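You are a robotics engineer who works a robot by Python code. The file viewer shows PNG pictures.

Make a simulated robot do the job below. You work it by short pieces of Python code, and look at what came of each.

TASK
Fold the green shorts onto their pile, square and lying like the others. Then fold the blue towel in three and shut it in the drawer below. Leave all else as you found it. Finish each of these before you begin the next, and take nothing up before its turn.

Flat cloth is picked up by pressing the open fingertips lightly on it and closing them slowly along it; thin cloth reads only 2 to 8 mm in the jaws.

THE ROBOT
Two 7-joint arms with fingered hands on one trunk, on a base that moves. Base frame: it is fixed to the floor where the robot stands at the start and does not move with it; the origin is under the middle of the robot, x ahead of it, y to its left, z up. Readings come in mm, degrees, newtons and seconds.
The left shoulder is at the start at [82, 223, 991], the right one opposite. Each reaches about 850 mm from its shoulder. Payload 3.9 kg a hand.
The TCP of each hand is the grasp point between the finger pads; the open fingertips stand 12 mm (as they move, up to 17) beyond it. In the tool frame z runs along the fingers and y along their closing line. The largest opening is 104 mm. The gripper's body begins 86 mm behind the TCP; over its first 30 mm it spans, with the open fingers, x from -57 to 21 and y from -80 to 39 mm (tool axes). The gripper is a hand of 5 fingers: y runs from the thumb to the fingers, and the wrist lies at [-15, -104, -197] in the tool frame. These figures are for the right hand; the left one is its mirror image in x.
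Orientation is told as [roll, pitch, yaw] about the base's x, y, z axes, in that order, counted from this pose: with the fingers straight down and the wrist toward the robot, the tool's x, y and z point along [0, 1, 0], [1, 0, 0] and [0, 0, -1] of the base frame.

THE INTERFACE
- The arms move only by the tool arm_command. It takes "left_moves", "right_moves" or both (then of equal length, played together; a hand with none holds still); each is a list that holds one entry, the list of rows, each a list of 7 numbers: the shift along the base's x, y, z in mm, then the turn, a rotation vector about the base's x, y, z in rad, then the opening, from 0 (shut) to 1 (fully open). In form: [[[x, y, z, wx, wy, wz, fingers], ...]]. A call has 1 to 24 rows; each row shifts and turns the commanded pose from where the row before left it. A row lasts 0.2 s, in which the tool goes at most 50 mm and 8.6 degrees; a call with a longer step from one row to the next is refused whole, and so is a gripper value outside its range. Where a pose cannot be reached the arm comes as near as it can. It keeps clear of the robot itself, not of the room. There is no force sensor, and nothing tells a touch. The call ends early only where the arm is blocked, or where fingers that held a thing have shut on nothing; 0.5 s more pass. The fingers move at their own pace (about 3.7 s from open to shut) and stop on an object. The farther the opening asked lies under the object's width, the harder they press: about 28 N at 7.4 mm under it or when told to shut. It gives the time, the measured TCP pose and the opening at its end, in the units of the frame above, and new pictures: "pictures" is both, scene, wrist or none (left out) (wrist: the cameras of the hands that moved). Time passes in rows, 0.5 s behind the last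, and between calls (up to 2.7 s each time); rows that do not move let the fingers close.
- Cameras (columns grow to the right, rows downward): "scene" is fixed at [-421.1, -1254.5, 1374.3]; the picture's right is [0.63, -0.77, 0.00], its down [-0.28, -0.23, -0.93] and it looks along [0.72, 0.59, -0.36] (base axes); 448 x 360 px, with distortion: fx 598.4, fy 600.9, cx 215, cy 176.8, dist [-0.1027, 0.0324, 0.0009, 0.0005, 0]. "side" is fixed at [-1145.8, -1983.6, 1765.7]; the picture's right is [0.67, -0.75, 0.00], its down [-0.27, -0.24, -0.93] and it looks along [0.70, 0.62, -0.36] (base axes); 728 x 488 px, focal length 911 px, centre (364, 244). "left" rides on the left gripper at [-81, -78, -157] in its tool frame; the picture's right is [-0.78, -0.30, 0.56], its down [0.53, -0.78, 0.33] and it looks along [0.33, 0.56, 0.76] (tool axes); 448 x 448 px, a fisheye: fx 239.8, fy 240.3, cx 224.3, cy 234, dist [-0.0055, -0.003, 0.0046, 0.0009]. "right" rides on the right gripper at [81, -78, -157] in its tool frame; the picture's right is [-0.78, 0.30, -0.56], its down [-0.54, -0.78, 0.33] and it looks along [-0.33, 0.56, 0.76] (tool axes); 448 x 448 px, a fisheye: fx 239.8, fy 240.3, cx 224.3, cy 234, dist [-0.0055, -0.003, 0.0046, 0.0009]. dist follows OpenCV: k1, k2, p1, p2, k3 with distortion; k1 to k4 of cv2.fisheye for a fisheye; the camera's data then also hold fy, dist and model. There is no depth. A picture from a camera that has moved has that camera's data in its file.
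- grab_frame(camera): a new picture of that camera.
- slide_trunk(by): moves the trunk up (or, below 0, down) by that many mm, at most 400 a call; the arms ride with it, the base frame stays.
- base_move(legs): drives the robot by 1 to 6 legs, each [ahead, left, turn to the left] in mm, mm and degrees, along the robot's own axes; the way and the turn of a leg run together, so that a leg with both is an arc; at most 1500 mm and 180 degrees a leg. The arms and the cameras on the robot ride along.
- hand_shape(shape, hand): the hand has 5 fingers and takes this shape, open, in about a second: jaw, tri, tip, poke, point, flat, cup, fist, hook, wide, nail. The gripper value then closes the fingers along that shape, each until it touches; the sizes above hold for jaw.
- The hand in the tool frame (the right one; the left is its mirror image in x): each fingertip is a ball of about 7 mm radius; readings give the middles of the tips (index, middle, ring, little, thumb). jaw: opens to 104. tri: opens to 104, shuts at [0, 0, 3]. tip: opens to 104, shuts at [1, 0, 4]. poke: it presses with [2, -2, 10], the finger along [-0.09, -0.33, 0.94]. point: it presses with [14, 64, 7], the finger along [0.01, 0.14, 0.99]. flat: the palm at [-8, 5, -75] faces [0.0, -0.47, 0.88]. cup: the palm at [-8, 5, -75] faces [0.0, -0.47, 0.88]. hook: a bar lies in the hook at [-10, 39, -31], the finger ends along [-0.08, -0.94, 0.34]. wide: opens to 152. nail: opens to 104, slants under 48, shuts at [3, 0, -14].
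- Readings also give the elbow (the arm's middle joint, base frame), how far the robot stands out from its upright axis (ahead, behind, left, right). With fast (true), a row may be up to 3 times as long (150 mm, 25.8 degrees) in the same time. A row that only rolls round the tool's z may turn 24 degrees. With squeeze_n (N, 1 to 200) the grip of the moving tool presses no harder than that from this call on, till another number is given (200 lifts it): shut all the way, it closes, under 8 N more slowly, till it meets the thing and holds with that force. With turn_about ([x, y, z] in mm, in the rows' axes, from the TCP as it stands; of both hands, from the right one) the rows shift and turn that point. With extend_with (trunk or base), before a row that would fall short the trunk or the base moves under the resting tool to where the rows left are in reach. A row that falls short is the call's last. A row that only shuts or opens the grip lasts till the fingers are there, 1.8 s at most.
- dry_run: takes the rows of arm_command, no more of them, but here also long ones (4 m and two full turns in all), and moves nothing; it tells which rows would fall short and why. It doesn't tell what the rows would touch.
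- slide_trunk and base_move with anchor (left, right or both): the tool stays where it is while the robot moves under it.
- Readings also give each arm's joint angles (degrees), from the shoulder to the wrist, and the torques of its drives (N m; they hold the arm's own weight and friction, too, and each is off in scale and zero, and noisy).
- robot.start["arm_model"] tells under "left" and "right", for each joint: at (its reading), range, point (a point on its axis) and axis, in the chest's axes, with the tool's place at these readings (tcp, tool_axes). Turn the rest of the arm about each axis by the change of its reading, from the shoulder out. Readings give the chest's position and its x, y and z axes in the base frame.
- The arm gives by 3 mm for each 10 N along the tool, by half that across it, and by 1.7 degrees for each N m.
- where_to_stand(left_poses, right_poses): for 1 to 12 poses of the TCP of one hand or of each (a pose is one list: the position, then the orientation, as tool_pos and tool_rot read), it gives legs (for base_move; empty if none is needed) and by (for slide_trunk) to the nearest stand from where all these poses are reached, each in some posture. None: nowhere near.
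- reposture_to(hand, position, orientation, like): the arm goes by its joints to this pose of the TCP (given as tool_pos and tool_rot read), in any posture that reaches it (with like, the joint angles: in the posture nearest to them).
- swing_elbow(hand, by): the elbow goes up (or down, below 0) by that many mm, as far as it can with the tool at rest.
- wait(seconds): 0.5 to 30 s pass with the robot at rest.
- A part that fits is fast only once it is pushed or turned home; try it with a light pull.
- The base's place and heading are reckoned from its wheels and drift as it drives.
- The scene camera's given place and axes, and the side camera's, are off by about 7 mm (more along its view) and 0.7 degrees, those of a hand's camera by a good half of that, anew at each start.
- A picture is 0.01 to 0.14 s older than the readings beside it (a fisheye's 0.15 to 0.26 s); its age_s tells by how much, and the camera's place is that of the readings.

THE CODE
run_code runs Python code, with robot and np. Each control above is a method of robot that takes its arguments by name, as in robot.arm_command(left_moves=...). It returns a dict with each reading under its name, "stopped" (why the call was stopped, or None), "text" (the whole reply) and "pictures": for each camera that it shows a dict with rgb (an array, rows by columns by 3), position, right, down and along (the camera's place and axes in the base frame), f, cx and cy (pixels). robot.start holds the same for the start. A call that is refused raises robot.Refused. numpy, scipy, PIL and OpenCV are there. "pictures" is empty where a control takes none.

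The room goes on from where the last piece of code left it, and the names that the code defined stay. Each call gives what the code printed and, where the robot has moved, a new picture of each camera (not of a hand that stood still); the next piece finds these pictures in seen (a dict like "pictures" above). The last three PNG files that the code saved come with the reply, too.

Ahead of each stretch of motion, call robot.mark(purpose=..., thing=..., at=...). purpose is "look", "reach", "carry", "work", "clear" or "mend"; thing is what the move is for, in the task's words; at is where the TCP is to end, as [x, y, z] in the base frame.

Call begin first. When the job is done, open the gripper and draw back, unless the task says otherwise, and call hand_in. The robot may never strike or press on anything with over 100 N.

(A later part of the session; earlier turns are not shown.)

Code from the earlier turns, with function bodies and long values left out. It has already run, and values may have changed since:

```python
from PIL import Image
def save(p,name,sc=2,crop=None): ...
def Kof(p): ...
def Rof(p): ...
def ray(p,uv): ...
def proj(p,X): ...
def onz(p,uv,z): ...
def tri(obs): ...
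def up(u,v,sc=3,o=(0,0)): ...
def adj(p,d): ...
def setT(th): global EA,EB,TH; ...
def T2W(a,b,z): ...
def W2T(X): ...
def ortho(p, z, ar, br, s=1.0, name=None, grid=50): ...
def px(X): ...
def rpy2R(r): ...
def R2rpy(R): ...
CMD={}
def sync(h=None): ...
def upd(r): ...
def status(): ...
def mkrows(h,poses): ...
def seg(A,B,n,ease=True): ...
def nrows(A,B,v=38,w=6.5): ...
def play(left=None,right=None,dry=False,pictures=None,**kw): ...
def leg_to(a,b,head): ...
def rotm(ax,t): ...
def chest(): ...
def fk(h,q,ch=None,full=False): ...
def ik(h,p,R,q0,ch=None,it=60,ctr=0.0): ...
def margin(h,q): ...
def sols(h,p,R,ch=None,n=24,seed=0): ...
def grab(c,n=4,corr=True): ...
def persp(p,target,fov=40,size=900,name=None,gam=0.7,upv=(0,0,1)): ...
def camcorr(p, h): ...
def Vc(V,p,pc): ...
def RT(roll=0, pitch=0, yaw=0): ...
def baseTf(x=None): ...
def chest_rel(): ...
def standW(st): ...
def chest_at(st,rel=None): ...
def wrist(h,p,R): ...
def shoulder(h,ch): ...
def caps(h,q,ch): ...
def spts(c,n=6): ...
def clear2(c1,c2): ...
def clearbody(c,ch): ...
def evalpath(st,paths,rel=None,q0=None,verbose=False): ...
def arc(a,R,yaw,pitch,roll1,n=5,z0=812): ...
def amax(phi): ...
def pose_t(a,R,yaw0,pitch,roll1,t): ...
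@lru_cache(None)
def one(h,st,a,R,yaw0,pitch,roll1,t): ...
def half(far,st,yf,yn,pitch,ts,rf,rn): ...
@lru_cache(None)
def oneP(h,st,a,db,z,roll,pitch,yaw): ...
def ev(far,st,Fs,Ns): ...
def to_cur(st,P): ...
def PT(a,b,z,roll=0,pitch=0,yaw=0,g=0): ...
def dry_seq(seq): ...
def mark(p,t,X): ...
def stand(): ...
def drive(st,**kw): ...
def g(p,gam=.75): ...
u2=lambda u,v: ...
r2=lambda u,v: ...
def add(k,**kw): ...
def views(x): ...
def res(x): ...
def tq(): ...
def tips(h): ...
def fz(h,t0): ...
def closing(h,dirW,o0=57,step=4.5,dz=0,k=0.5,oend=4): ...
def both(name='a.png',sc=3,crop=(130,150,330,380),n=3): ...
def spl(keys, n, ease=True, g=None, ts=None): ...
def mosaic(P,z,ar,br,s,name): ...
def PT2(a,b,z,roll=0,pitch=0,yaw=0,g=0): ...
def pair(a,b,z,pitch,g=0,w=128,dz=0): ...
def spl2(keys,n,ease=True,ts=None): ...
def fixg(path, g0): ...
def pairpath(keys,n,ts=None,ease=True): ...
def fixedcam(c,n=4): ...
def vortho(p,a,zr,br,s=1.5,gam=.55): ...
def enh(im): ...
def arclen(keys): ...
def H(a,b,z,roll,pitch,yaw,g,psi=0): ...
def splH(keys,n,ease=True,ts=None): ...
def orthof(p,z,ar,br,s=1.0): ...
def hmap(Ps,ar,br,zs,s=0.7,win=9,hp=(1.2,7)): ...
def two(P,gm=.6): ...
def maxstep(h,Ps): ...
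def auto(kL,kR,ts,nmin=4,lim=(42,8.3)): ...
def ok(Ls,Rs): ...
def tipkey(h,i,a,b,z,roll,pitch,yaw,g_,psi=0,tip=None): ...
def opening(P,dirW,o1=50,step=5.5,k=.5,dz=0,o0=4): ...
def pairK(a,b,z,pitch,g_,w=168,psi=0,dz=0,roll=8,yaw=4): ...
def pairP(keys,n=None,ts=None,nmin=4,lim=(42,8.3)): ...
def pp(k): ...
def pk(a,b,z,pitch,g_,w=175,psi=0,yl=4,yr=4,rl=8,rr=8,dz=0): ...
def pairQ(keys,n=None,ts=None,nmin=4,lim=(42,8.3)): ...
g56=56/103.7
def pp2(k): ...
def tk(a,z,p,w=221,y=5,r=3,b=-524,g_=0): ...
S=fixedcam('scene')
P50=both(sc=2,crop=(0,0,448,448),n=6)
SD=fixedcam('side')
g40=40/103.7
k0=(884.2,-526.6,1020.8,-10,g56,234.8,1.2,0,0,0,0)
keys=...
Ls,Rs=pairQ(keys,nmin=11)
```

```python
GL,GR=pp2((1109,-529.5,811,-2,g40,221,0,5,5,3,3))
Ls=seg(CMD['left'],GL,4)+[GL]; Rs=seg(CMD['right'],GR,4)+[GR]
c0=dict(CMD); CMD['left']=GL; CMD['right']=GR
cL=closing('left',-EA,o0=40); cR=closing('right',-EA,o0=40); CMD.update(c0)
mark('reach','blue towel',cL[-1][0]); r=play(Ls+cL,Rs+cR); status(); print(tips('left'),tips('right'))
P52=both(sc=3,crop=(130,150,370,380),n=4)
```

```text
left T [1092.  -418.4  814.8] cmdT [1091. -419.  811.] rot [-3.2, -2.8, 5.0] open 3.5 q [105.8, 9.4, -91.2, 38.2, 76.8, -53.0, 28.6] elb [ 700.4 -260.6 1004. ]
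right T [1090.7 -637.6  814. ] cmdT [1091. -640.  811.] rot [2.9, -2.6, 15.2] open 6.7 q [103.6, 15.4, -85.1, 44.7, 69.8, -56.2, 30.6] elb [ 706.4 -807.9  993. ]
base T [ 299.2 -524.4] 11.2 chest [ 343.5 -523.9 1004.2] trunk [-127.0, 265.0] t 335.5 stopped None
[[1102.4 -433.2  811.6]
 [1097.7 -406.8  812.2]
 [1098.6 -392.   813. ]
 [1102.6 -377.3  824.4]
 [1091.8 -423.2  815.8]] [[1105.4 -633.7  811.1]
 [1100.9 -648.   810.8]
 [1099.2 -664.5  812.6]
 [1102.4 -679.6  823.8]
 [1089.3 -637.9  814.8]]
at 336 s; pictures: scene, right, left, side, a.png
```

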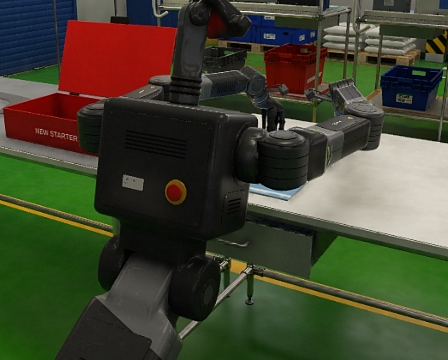

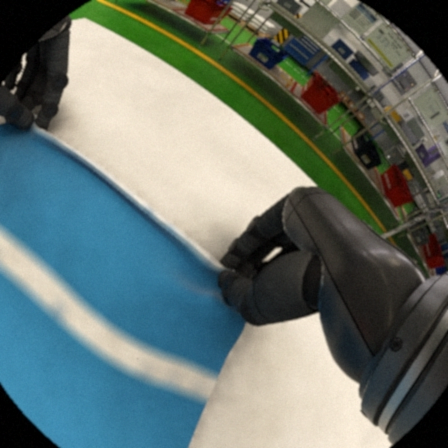

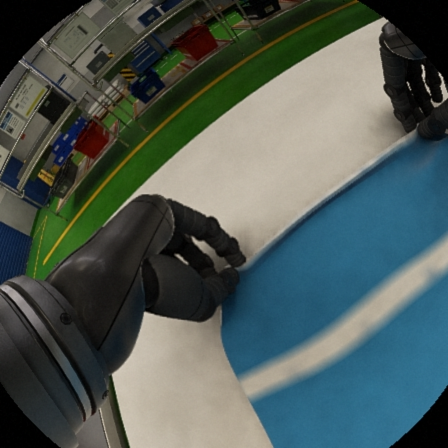

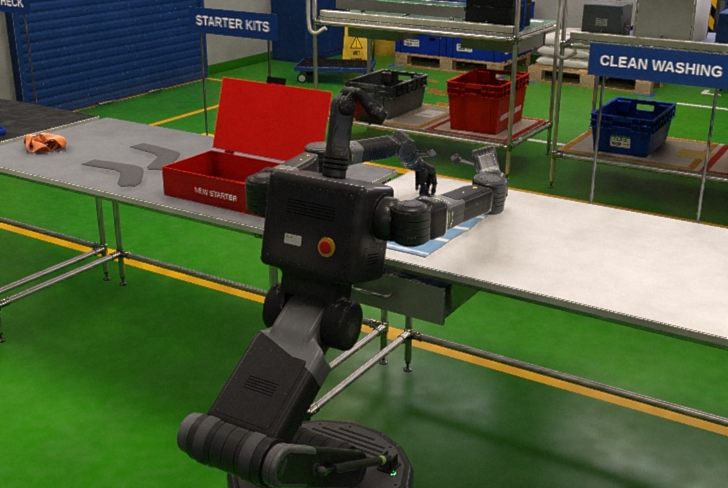

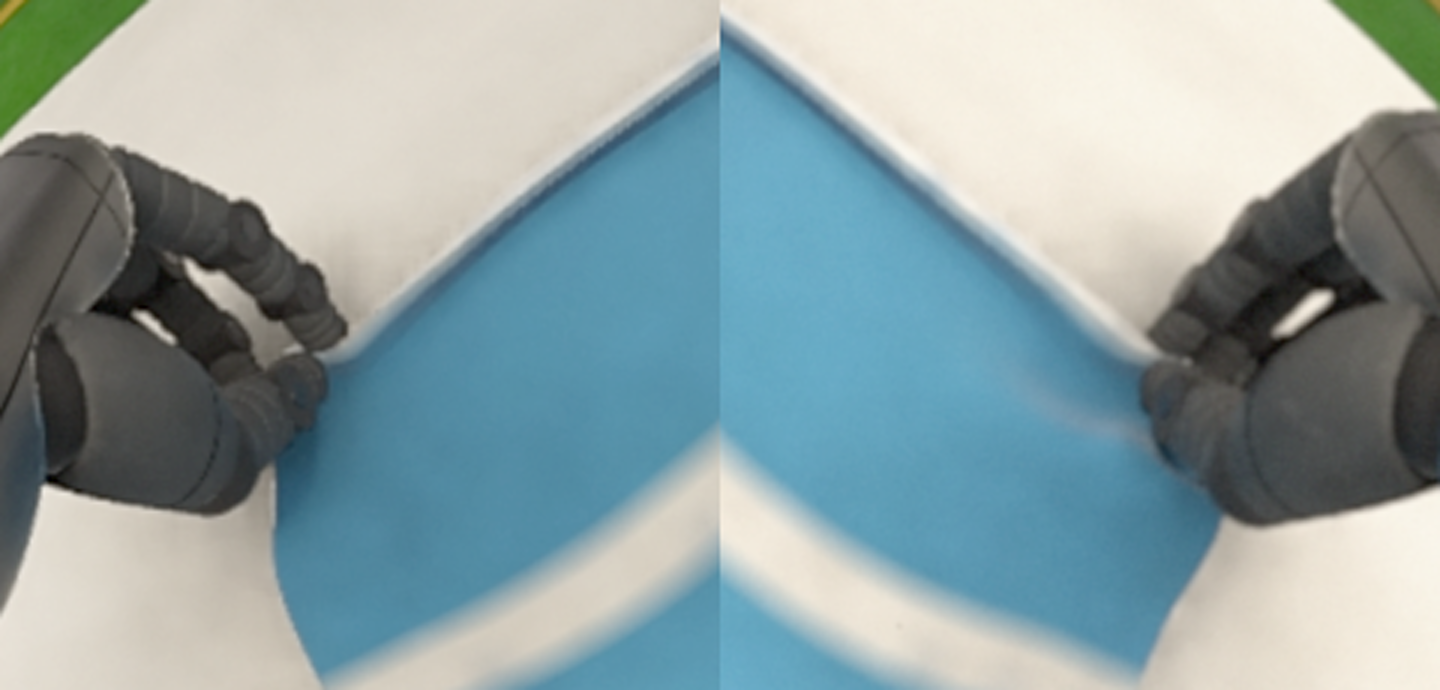

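```python
def tw(a,z,p,g_=0,w=221,b=-529.5,psi=0,y=5,r=3): return (a,b,z,p,g_,w,psi,y,y,r,r)
keys=[tw(1091,811,-2),tw(1080,848,-4),tw(1040,892,-9,w=222),tw(1000,910,-14,w=223)]
Ls,Rs=pairQ(keys,n=9)
if ok(Ls,Rs):
    mark('work','blue towel',Ls[-1][0]); r=play(Ls,Rs); status()
    P53=both(sc=2,crop=(0,0,448,448),n=4)
    persp(fixedcam('side'),T2W(980,-530,870),fov=10,size=800,name='b.png',gam=.6)
```

```text
left T [1000.  -417.9  910.5] cmdT [1000. -418.  910.] rot [-1.9, -14.3, 4.9] open 0.0 q [116.6, 30.1, -93.7, 86.0, 59.0, -60.7, 60.2] elb [ 659.4 -147.7 1057. ]
right T [ 998.9 -640.5  910.3] cmdT [1000. -641.  910.] rot [1.7, -14.2, 15.2] open 1.6 q [111.6, 34.8, -86.0, 89.2, 55.5, -65.4, 57.5] elb [ 664.7 -912.3 1032. ]
base T [ 299.3 -524.4] 11.2 chest [ 344.3 -524.3 1004. ] trunk [-127.0, 265.0] t 338.0 stopped None
at 338 s; pictures: scene, right, left, side, a.png, b.png
```

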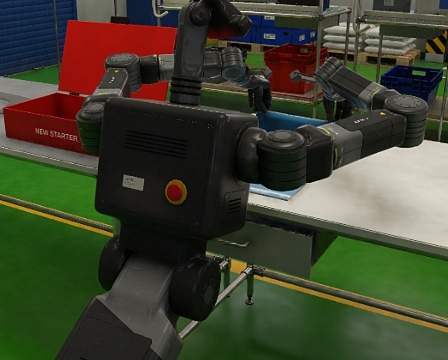

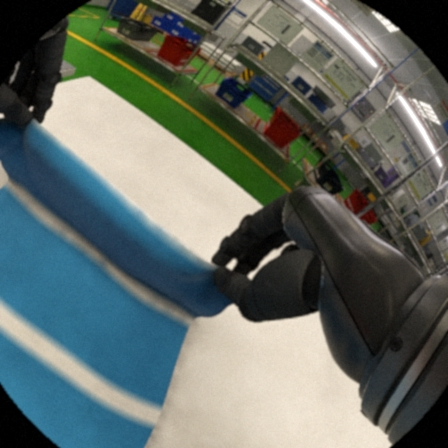

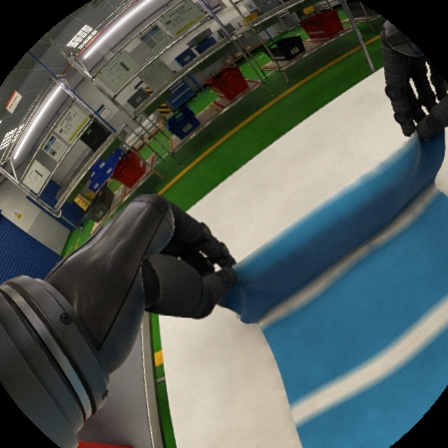

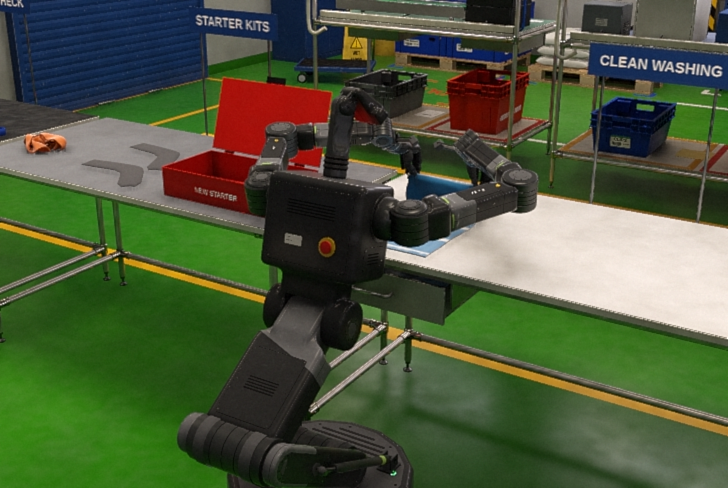

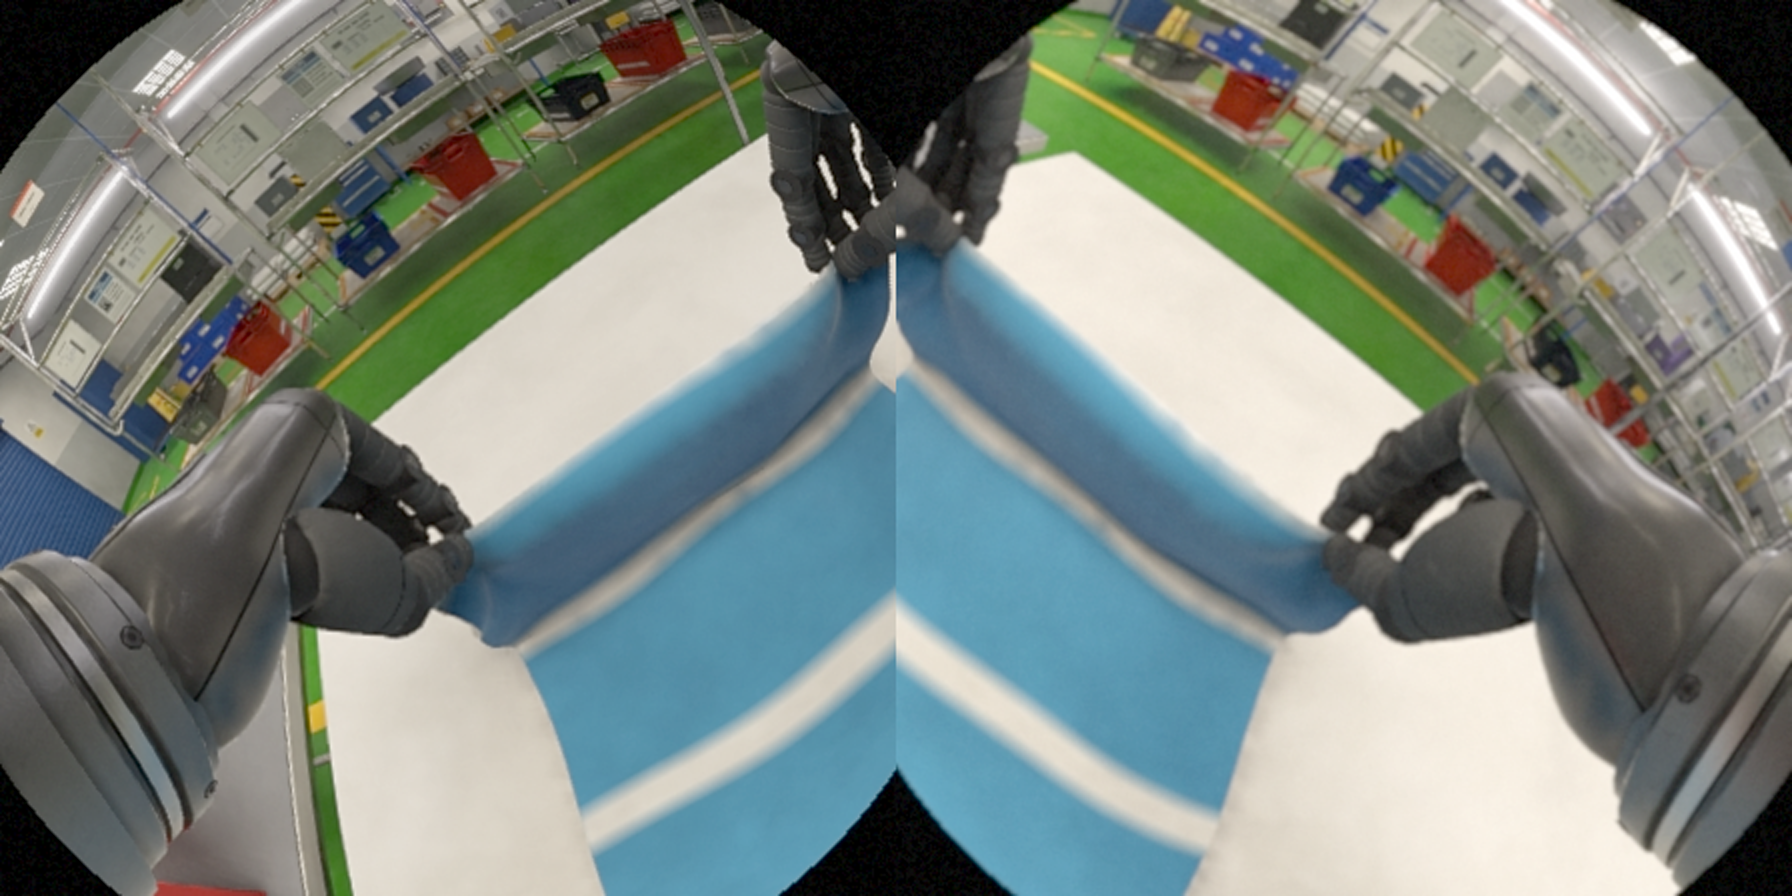

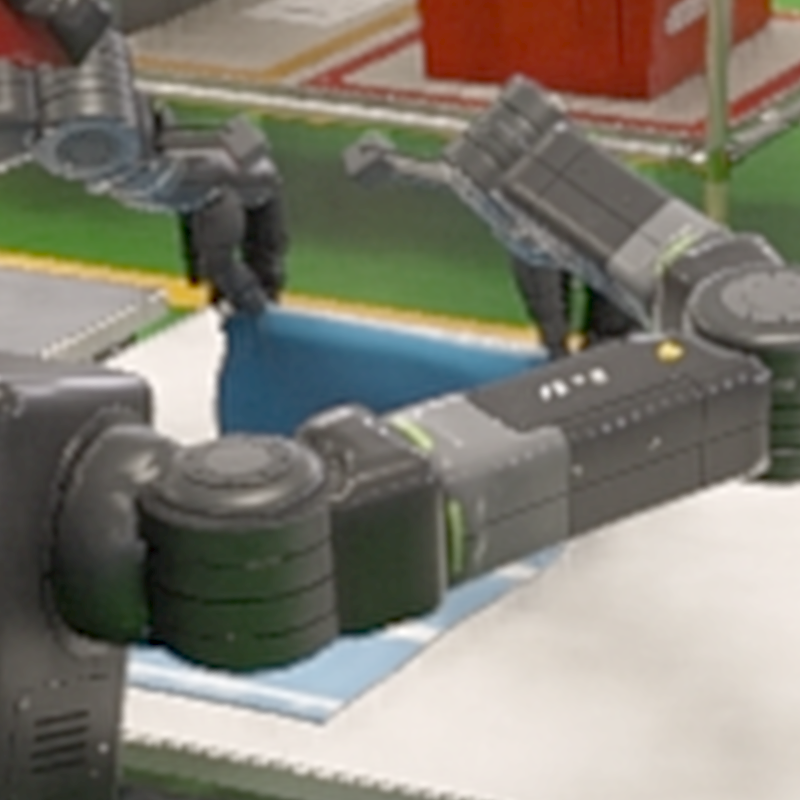

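```python
keys=[tw(1000,910,-14,w=223),tw(945,908,-20,w=223),tw(880,872,-28,w=223,b=-528.5),tw(838,828,-34,w=223,b=-528)]
Ls,Rs=pairQ(keys,n=11)
if ok(Ls,Rs):
    mark('work','blue towel',Ls[-1][0]); r=play(Ls,Rs); status(); print(tips('left'),tips('right'))
    P54=both(sc=2,crop=(0,0,448,448),n=4)
    mosaic(P54,812,(700,1050),(-720,-340),1.8,'c.png')
    persp(P54['left'],T2W(860,-530,815),fov=90,size=1000,name='b.png',gam=.6)
```

```text
left T [ 837.7 -416.3  827.9] cmdT [ 838.  -416.5  828. ] rot [0.2, -33.8, 4.0] open 0.0 q [104.3, 43.5, -103.6, 133.9, 8.5, -81.6, 97.3] elb [621.8 -84.3 990. ]
right T [ 837.7 -638.5  828.5] cmdT [ 838.  -639.5  828. ] rot [-0.6, -34.2, 16.2] open 1.6 q [96.6, 48.4, -95.9, 136.1, 6.4, -82.7, 91.6] elb [ 618.2 -974.1  961. ]
base T [ 299.3 -524.4] 11.2 chest [ 343.4 -524.4 1003.4] trunk [-127.0, 265.0] t 341.6 stopped None
[[ 851.9 -423.2  830.2]
 [ 841.4 -405.6  827.2]
 [ 841.  -389.2  828.3]
 [ 837.9 -373.   839.4]
 [ 840.2 -420.2  831.1]] [[ 848.8 -628.7  831.5]
 [ 846.4 -647.4  829.9]
 [ 842.3 -665.1  829.9]
 [ 838.5 -680.9  840.8]
 [ 837.6 -634.   828.9]]
at 342 s; pictures: scene, right, left, side, a.png, c.png, b.png
```

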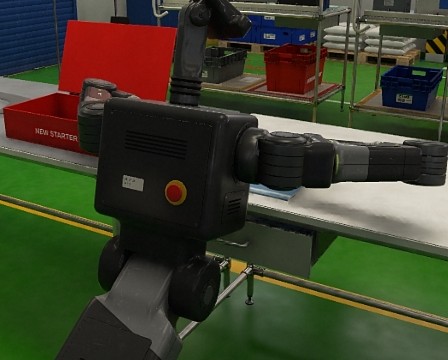

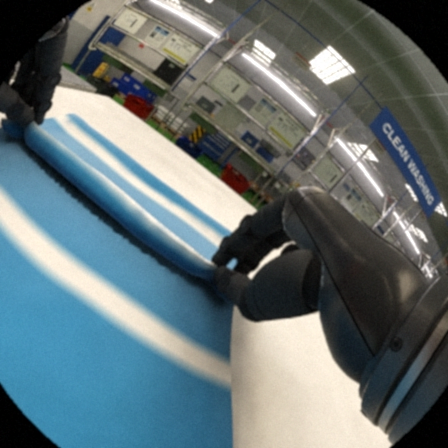

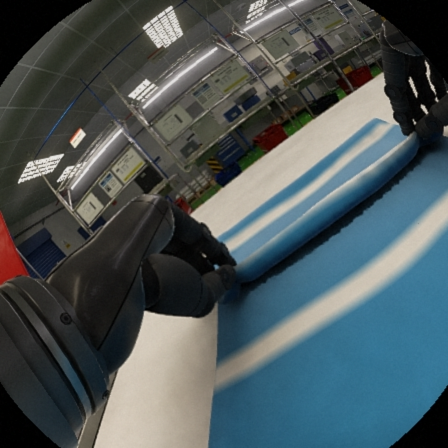

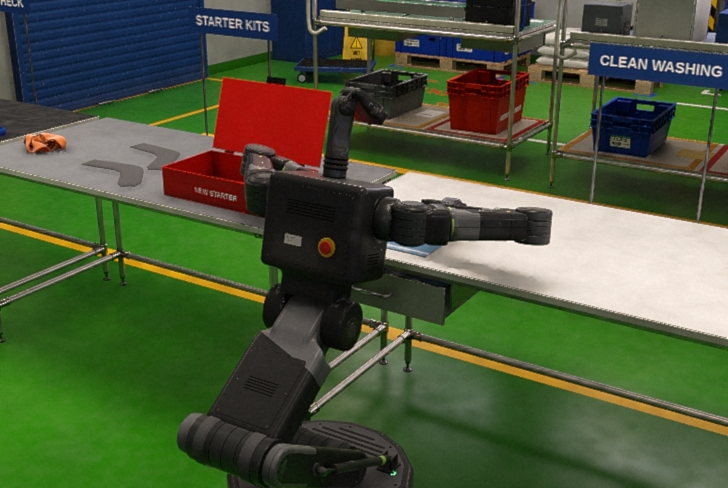

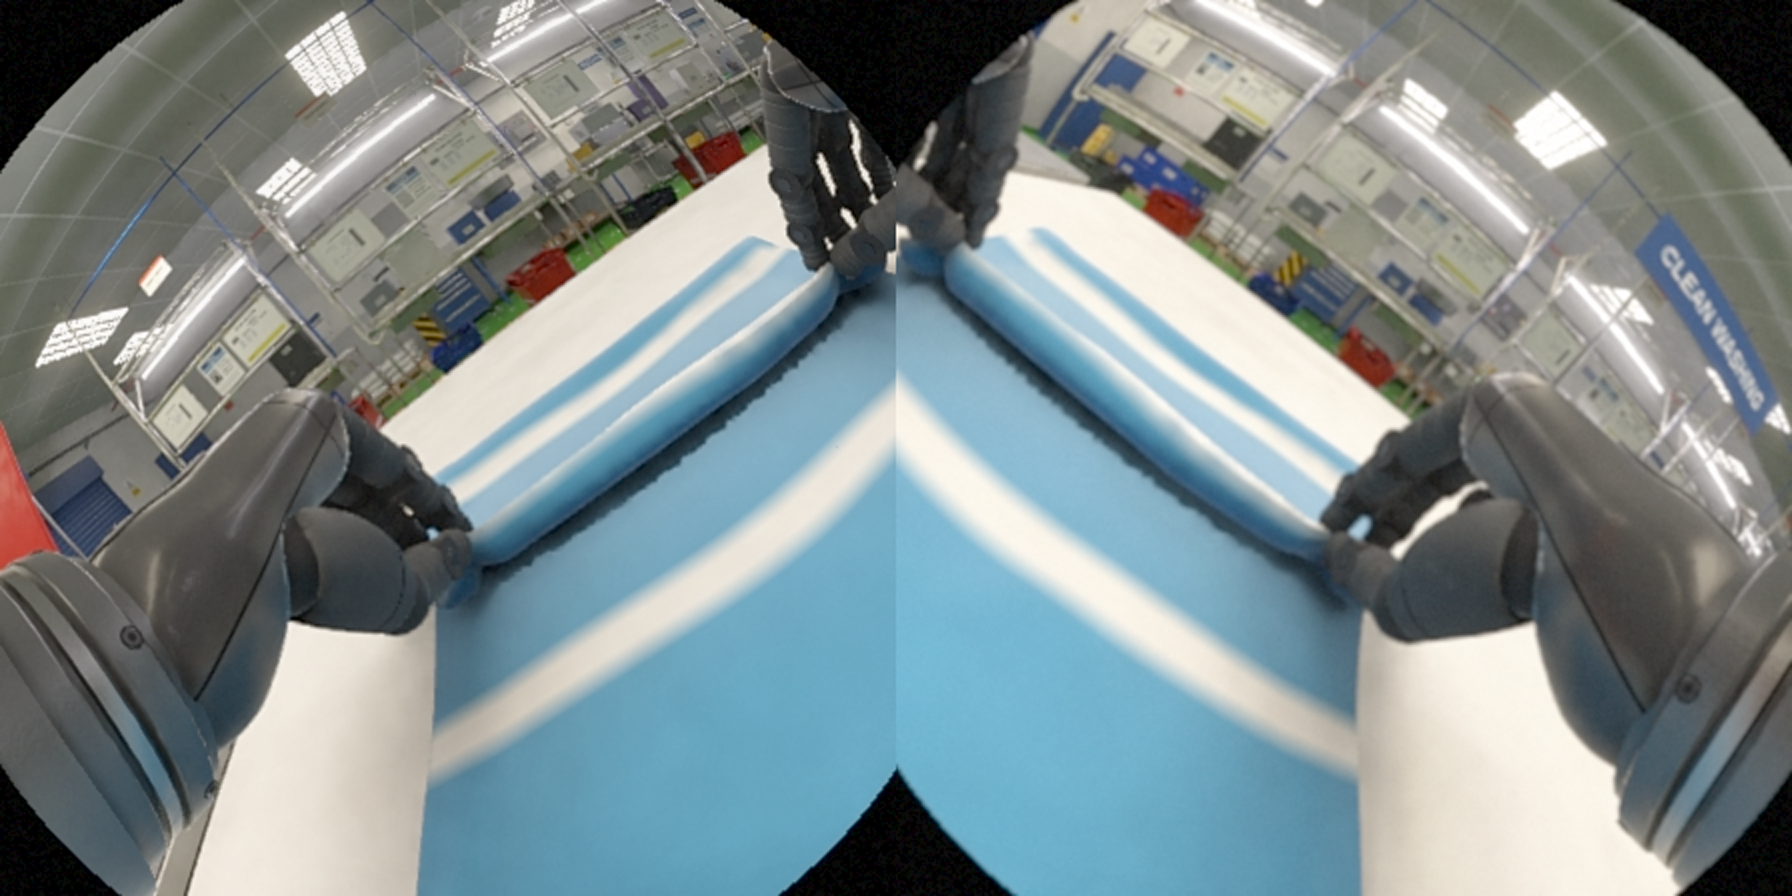

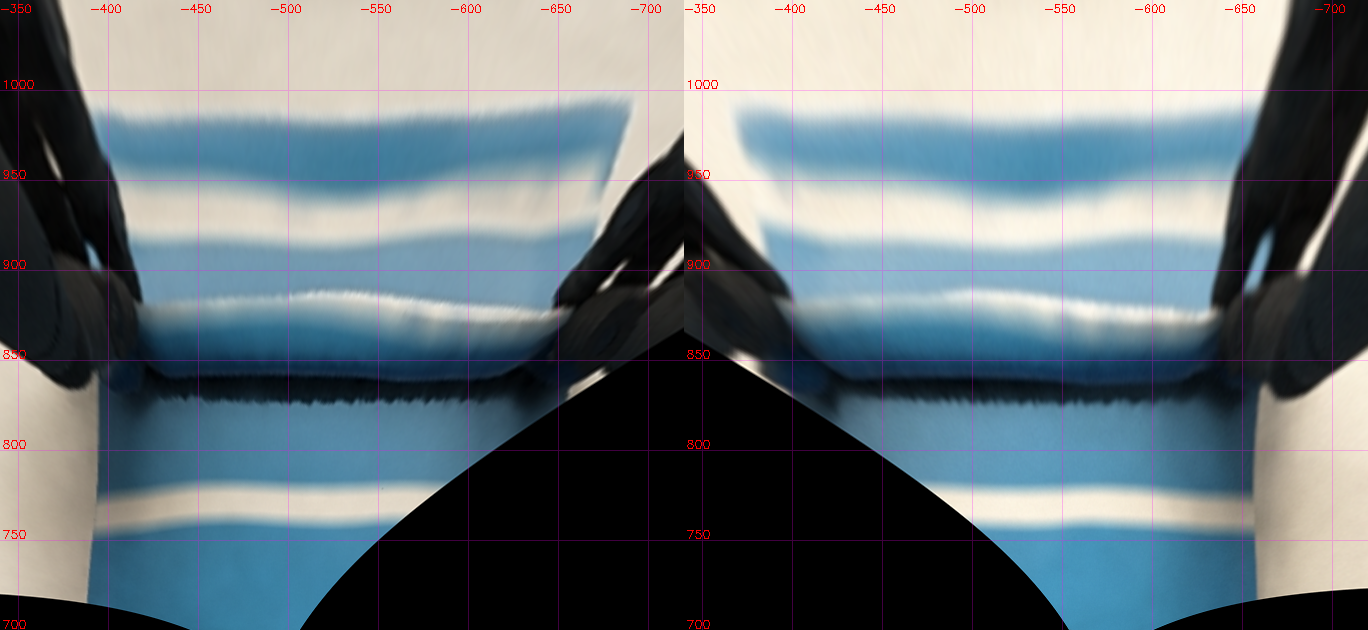

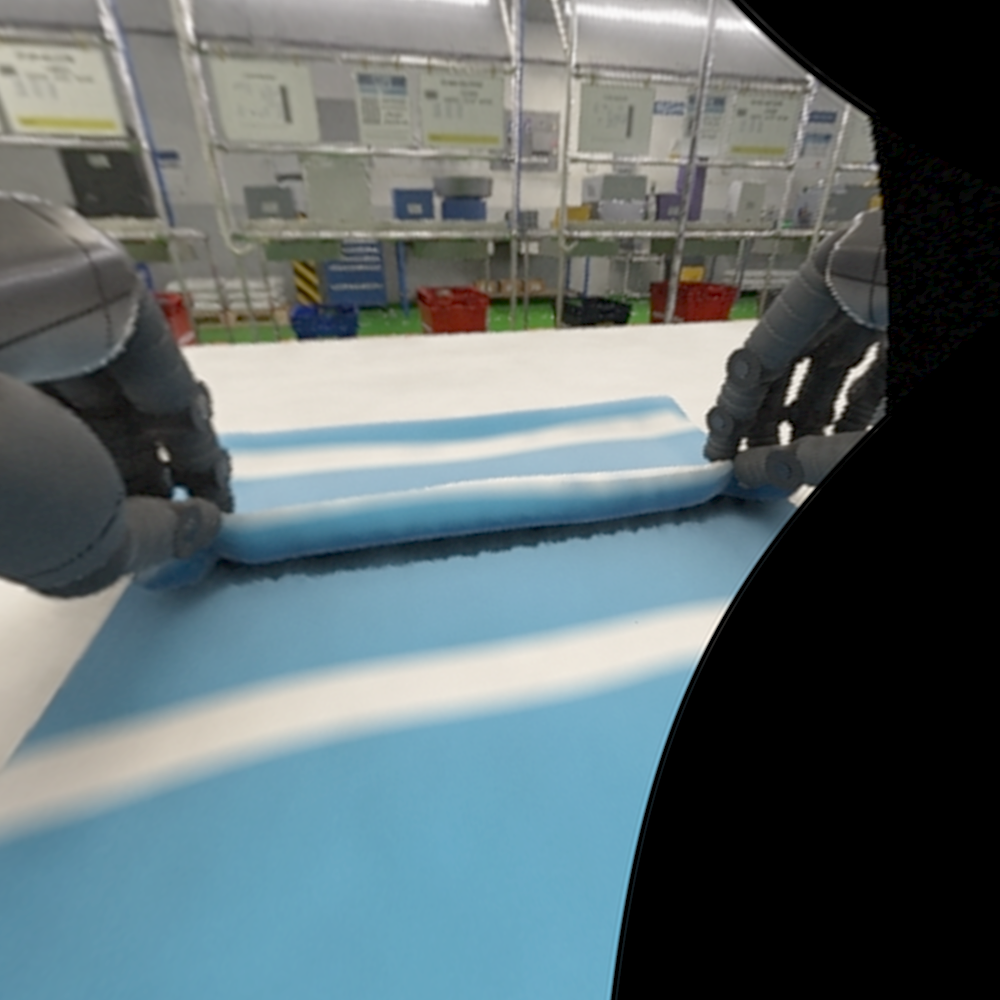

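```python
g30=30/103.7
keys=[tw(838,828,-34,0,w=223,b=-528),tw(832,827,-22,.17,w=223,b=-528),tw(820,825,-9,g30,w=223,b=-528),tw(772,824.5,-4,g30,w=223,b=-528),tw(760,850,-4,.35,w=223,b=-527),tw(756,885,-4,g40,w=221,b=-526)]
Ls,Rs=pairQ(keys,n=17,ts=[0,.2,.38,.68,.84,1])
for P in Ls+Rs:
    if 0<P[2]<.135: P[2]=.135
print([round(P[2],2) for P in Ls],maxstep('left',Ls))
if ok(Ls,Rs):
    mark('clear','blue towel',Ls[-1][0]); r=play(Ls,Rs); status()
    P55=both(sc=2,crop=(0,0,448,448),n=5)
    mosaic(P55,809,(560,1050),(-720,-340),1.8,'c.png')
```

```text
[0.14, 0.14, 0.14, np.float64(0.16), np.float64(0.21), np.float64(0.27), np.float64(0.29), np.float64(0.29), np.float64(0.29), np.float64(0.29), np.float64(0.29), np.float64(0.31), np.float64(0.34), np.float64(0.36), np.float64(0.37), np.float64(0.38), np.float64(0.39)] (np.float64(13.955508185421923), np.float64(5.811388340602786))
left T [ 755.9 -415.5  885.8] cmdT [ 756.  -415.5  885. ] rot [-2.8, -4.2, 5.0] open 39.8 q [121.5, 44.8, -90.4, 133.6, 66.2, -83.1, 86.1] elb [ 606.4  -79.5 1069. ]
right T [ 755.3 -635.8  886.1] cmdT [ 756.  -636.5  885. ] rot [2.7, -4.5, 15.0] open 40.0 q [113.4, 47.6, -81.2, 135.7, 64.5, -89.6, 84.1] elb [ 619.8 -970.4 1036. ]
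base T [ 299.3 -524.4] 11.2 chest [ 342.7 -524.4 1004.4] trunk [-127.0, 265.0] t 345.5 stopped None
at 345 s; pictures: scene, right, left, side, a.png, c.png
```

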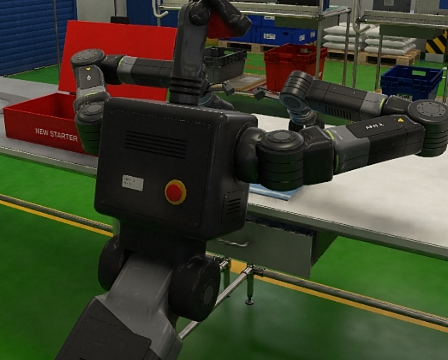

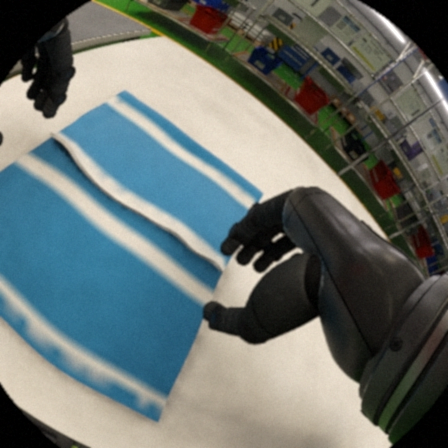

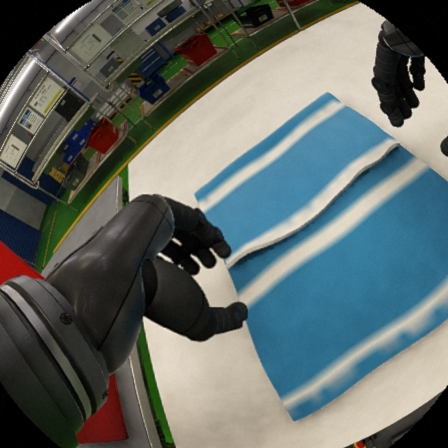

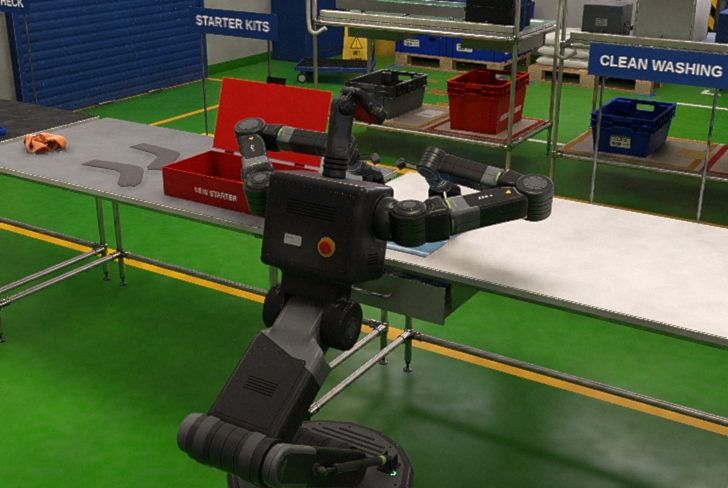

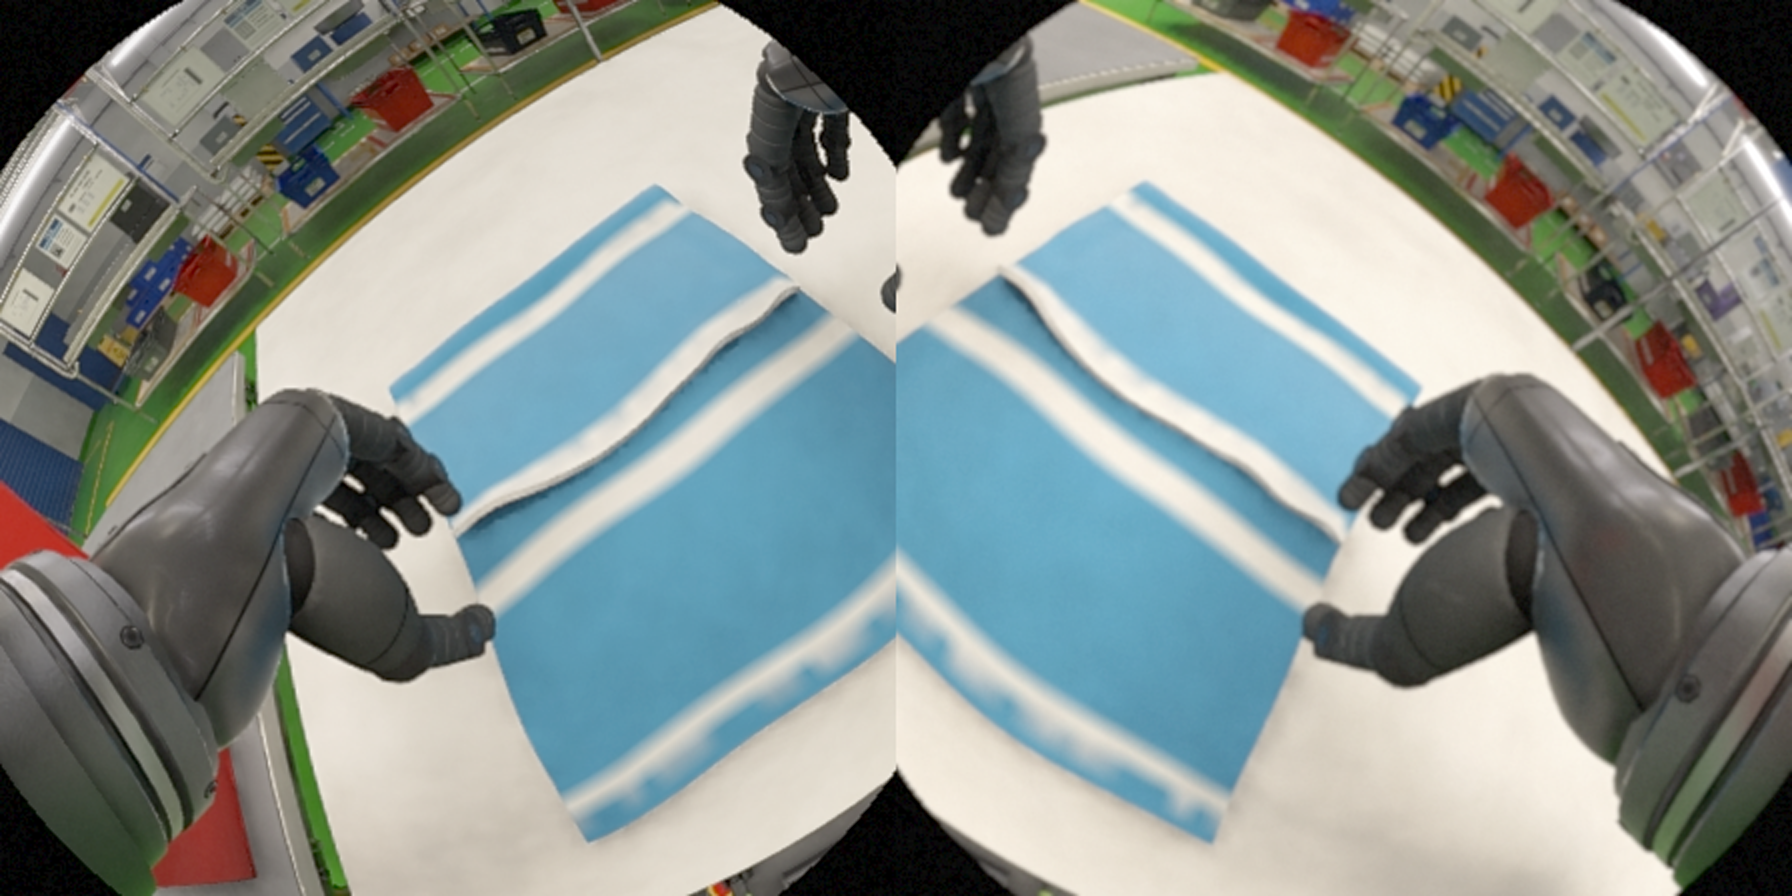

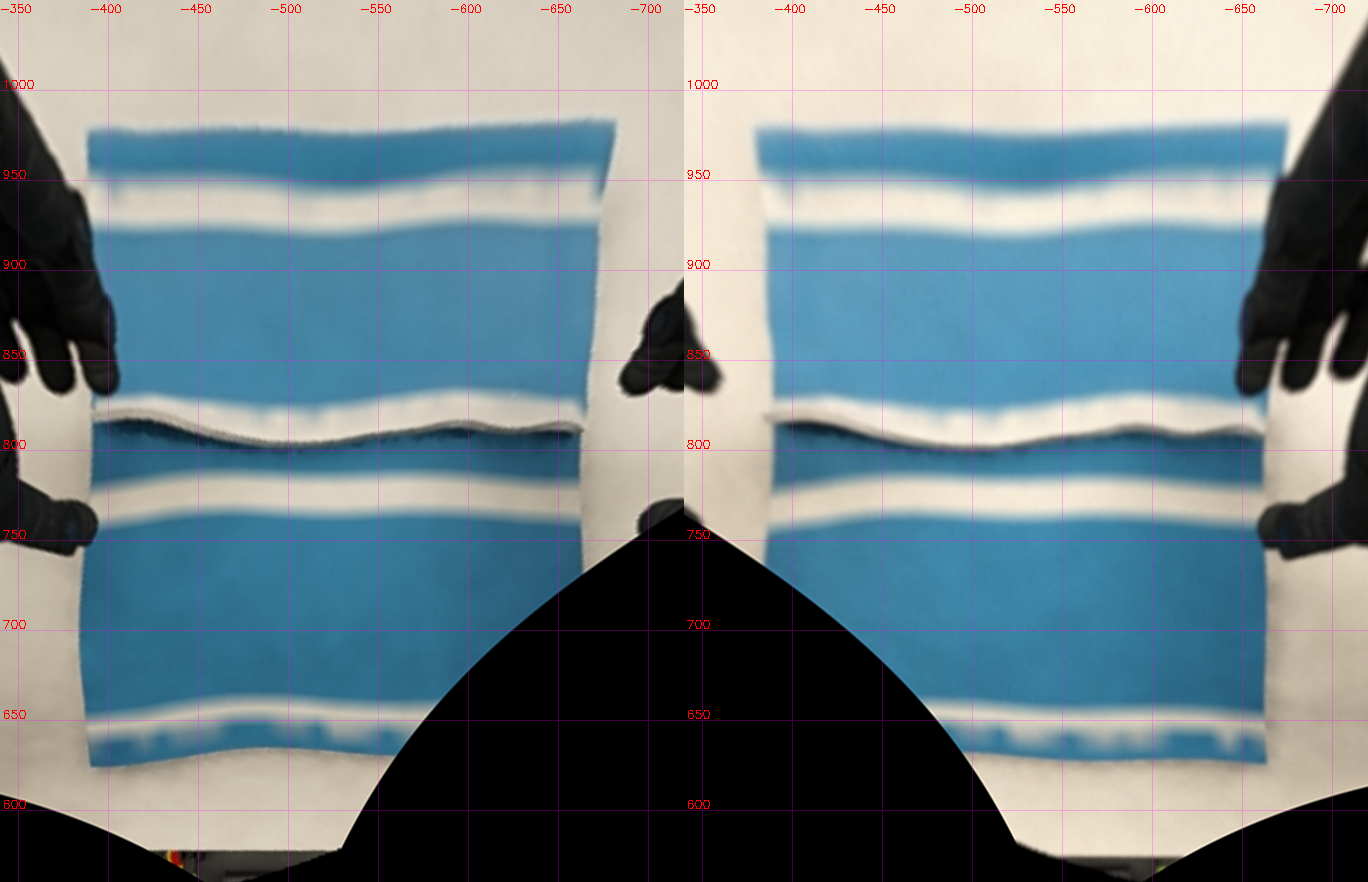

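```python
mark('reach','blue towel',T2W(656,-526,885)); r=drive((203,-526,0.4)); status()
P56=both(sc=2,crop=(0,0,448,448),n=5)
a_=ortho(P56['left'],805,(540,700),(-720,-340),3.2); b_=ortho(P56['right'],805,(540,700),(-720,-340),3.2)
Image.fromarray(np.concatenate([a_,b_],0)).save('c.png')
persp(P56['left'],T2W(570,-530,730),fov=70,size=900,name='b.png',gam=.5,upv=tuple(EA));
```

```text
left T [ 663.5 -423.   885.2] cmdT [ 663.5 -423.   885.2] rot [-2.8, -4.2, 4.2] open 39.8 q [121.5, 44.9, -90.4, 133.6, 66.1, -83.0, 86.0] elb [ 518.1  -85.3 1068. ]
right T [ 659.9 -644.1  885. ] cmdT [ 659.9 -644.1  885. ] rot [2.5, -4.3, 14.2] open 40.0 q [113.4, 47.5, -81.3, 135.5, 64.5, -89.7, 83.9] elb [ 519.4 -976.  1036. ]
base T [ 204.  -524.2] 10.5 chest [ 248.5 -526.1 1004.3] trunk [-127.0, 264.0] t 347.3 stopped None
at 347 s; pictures: scene, right, left, side, a.png, c.png, b.png
```

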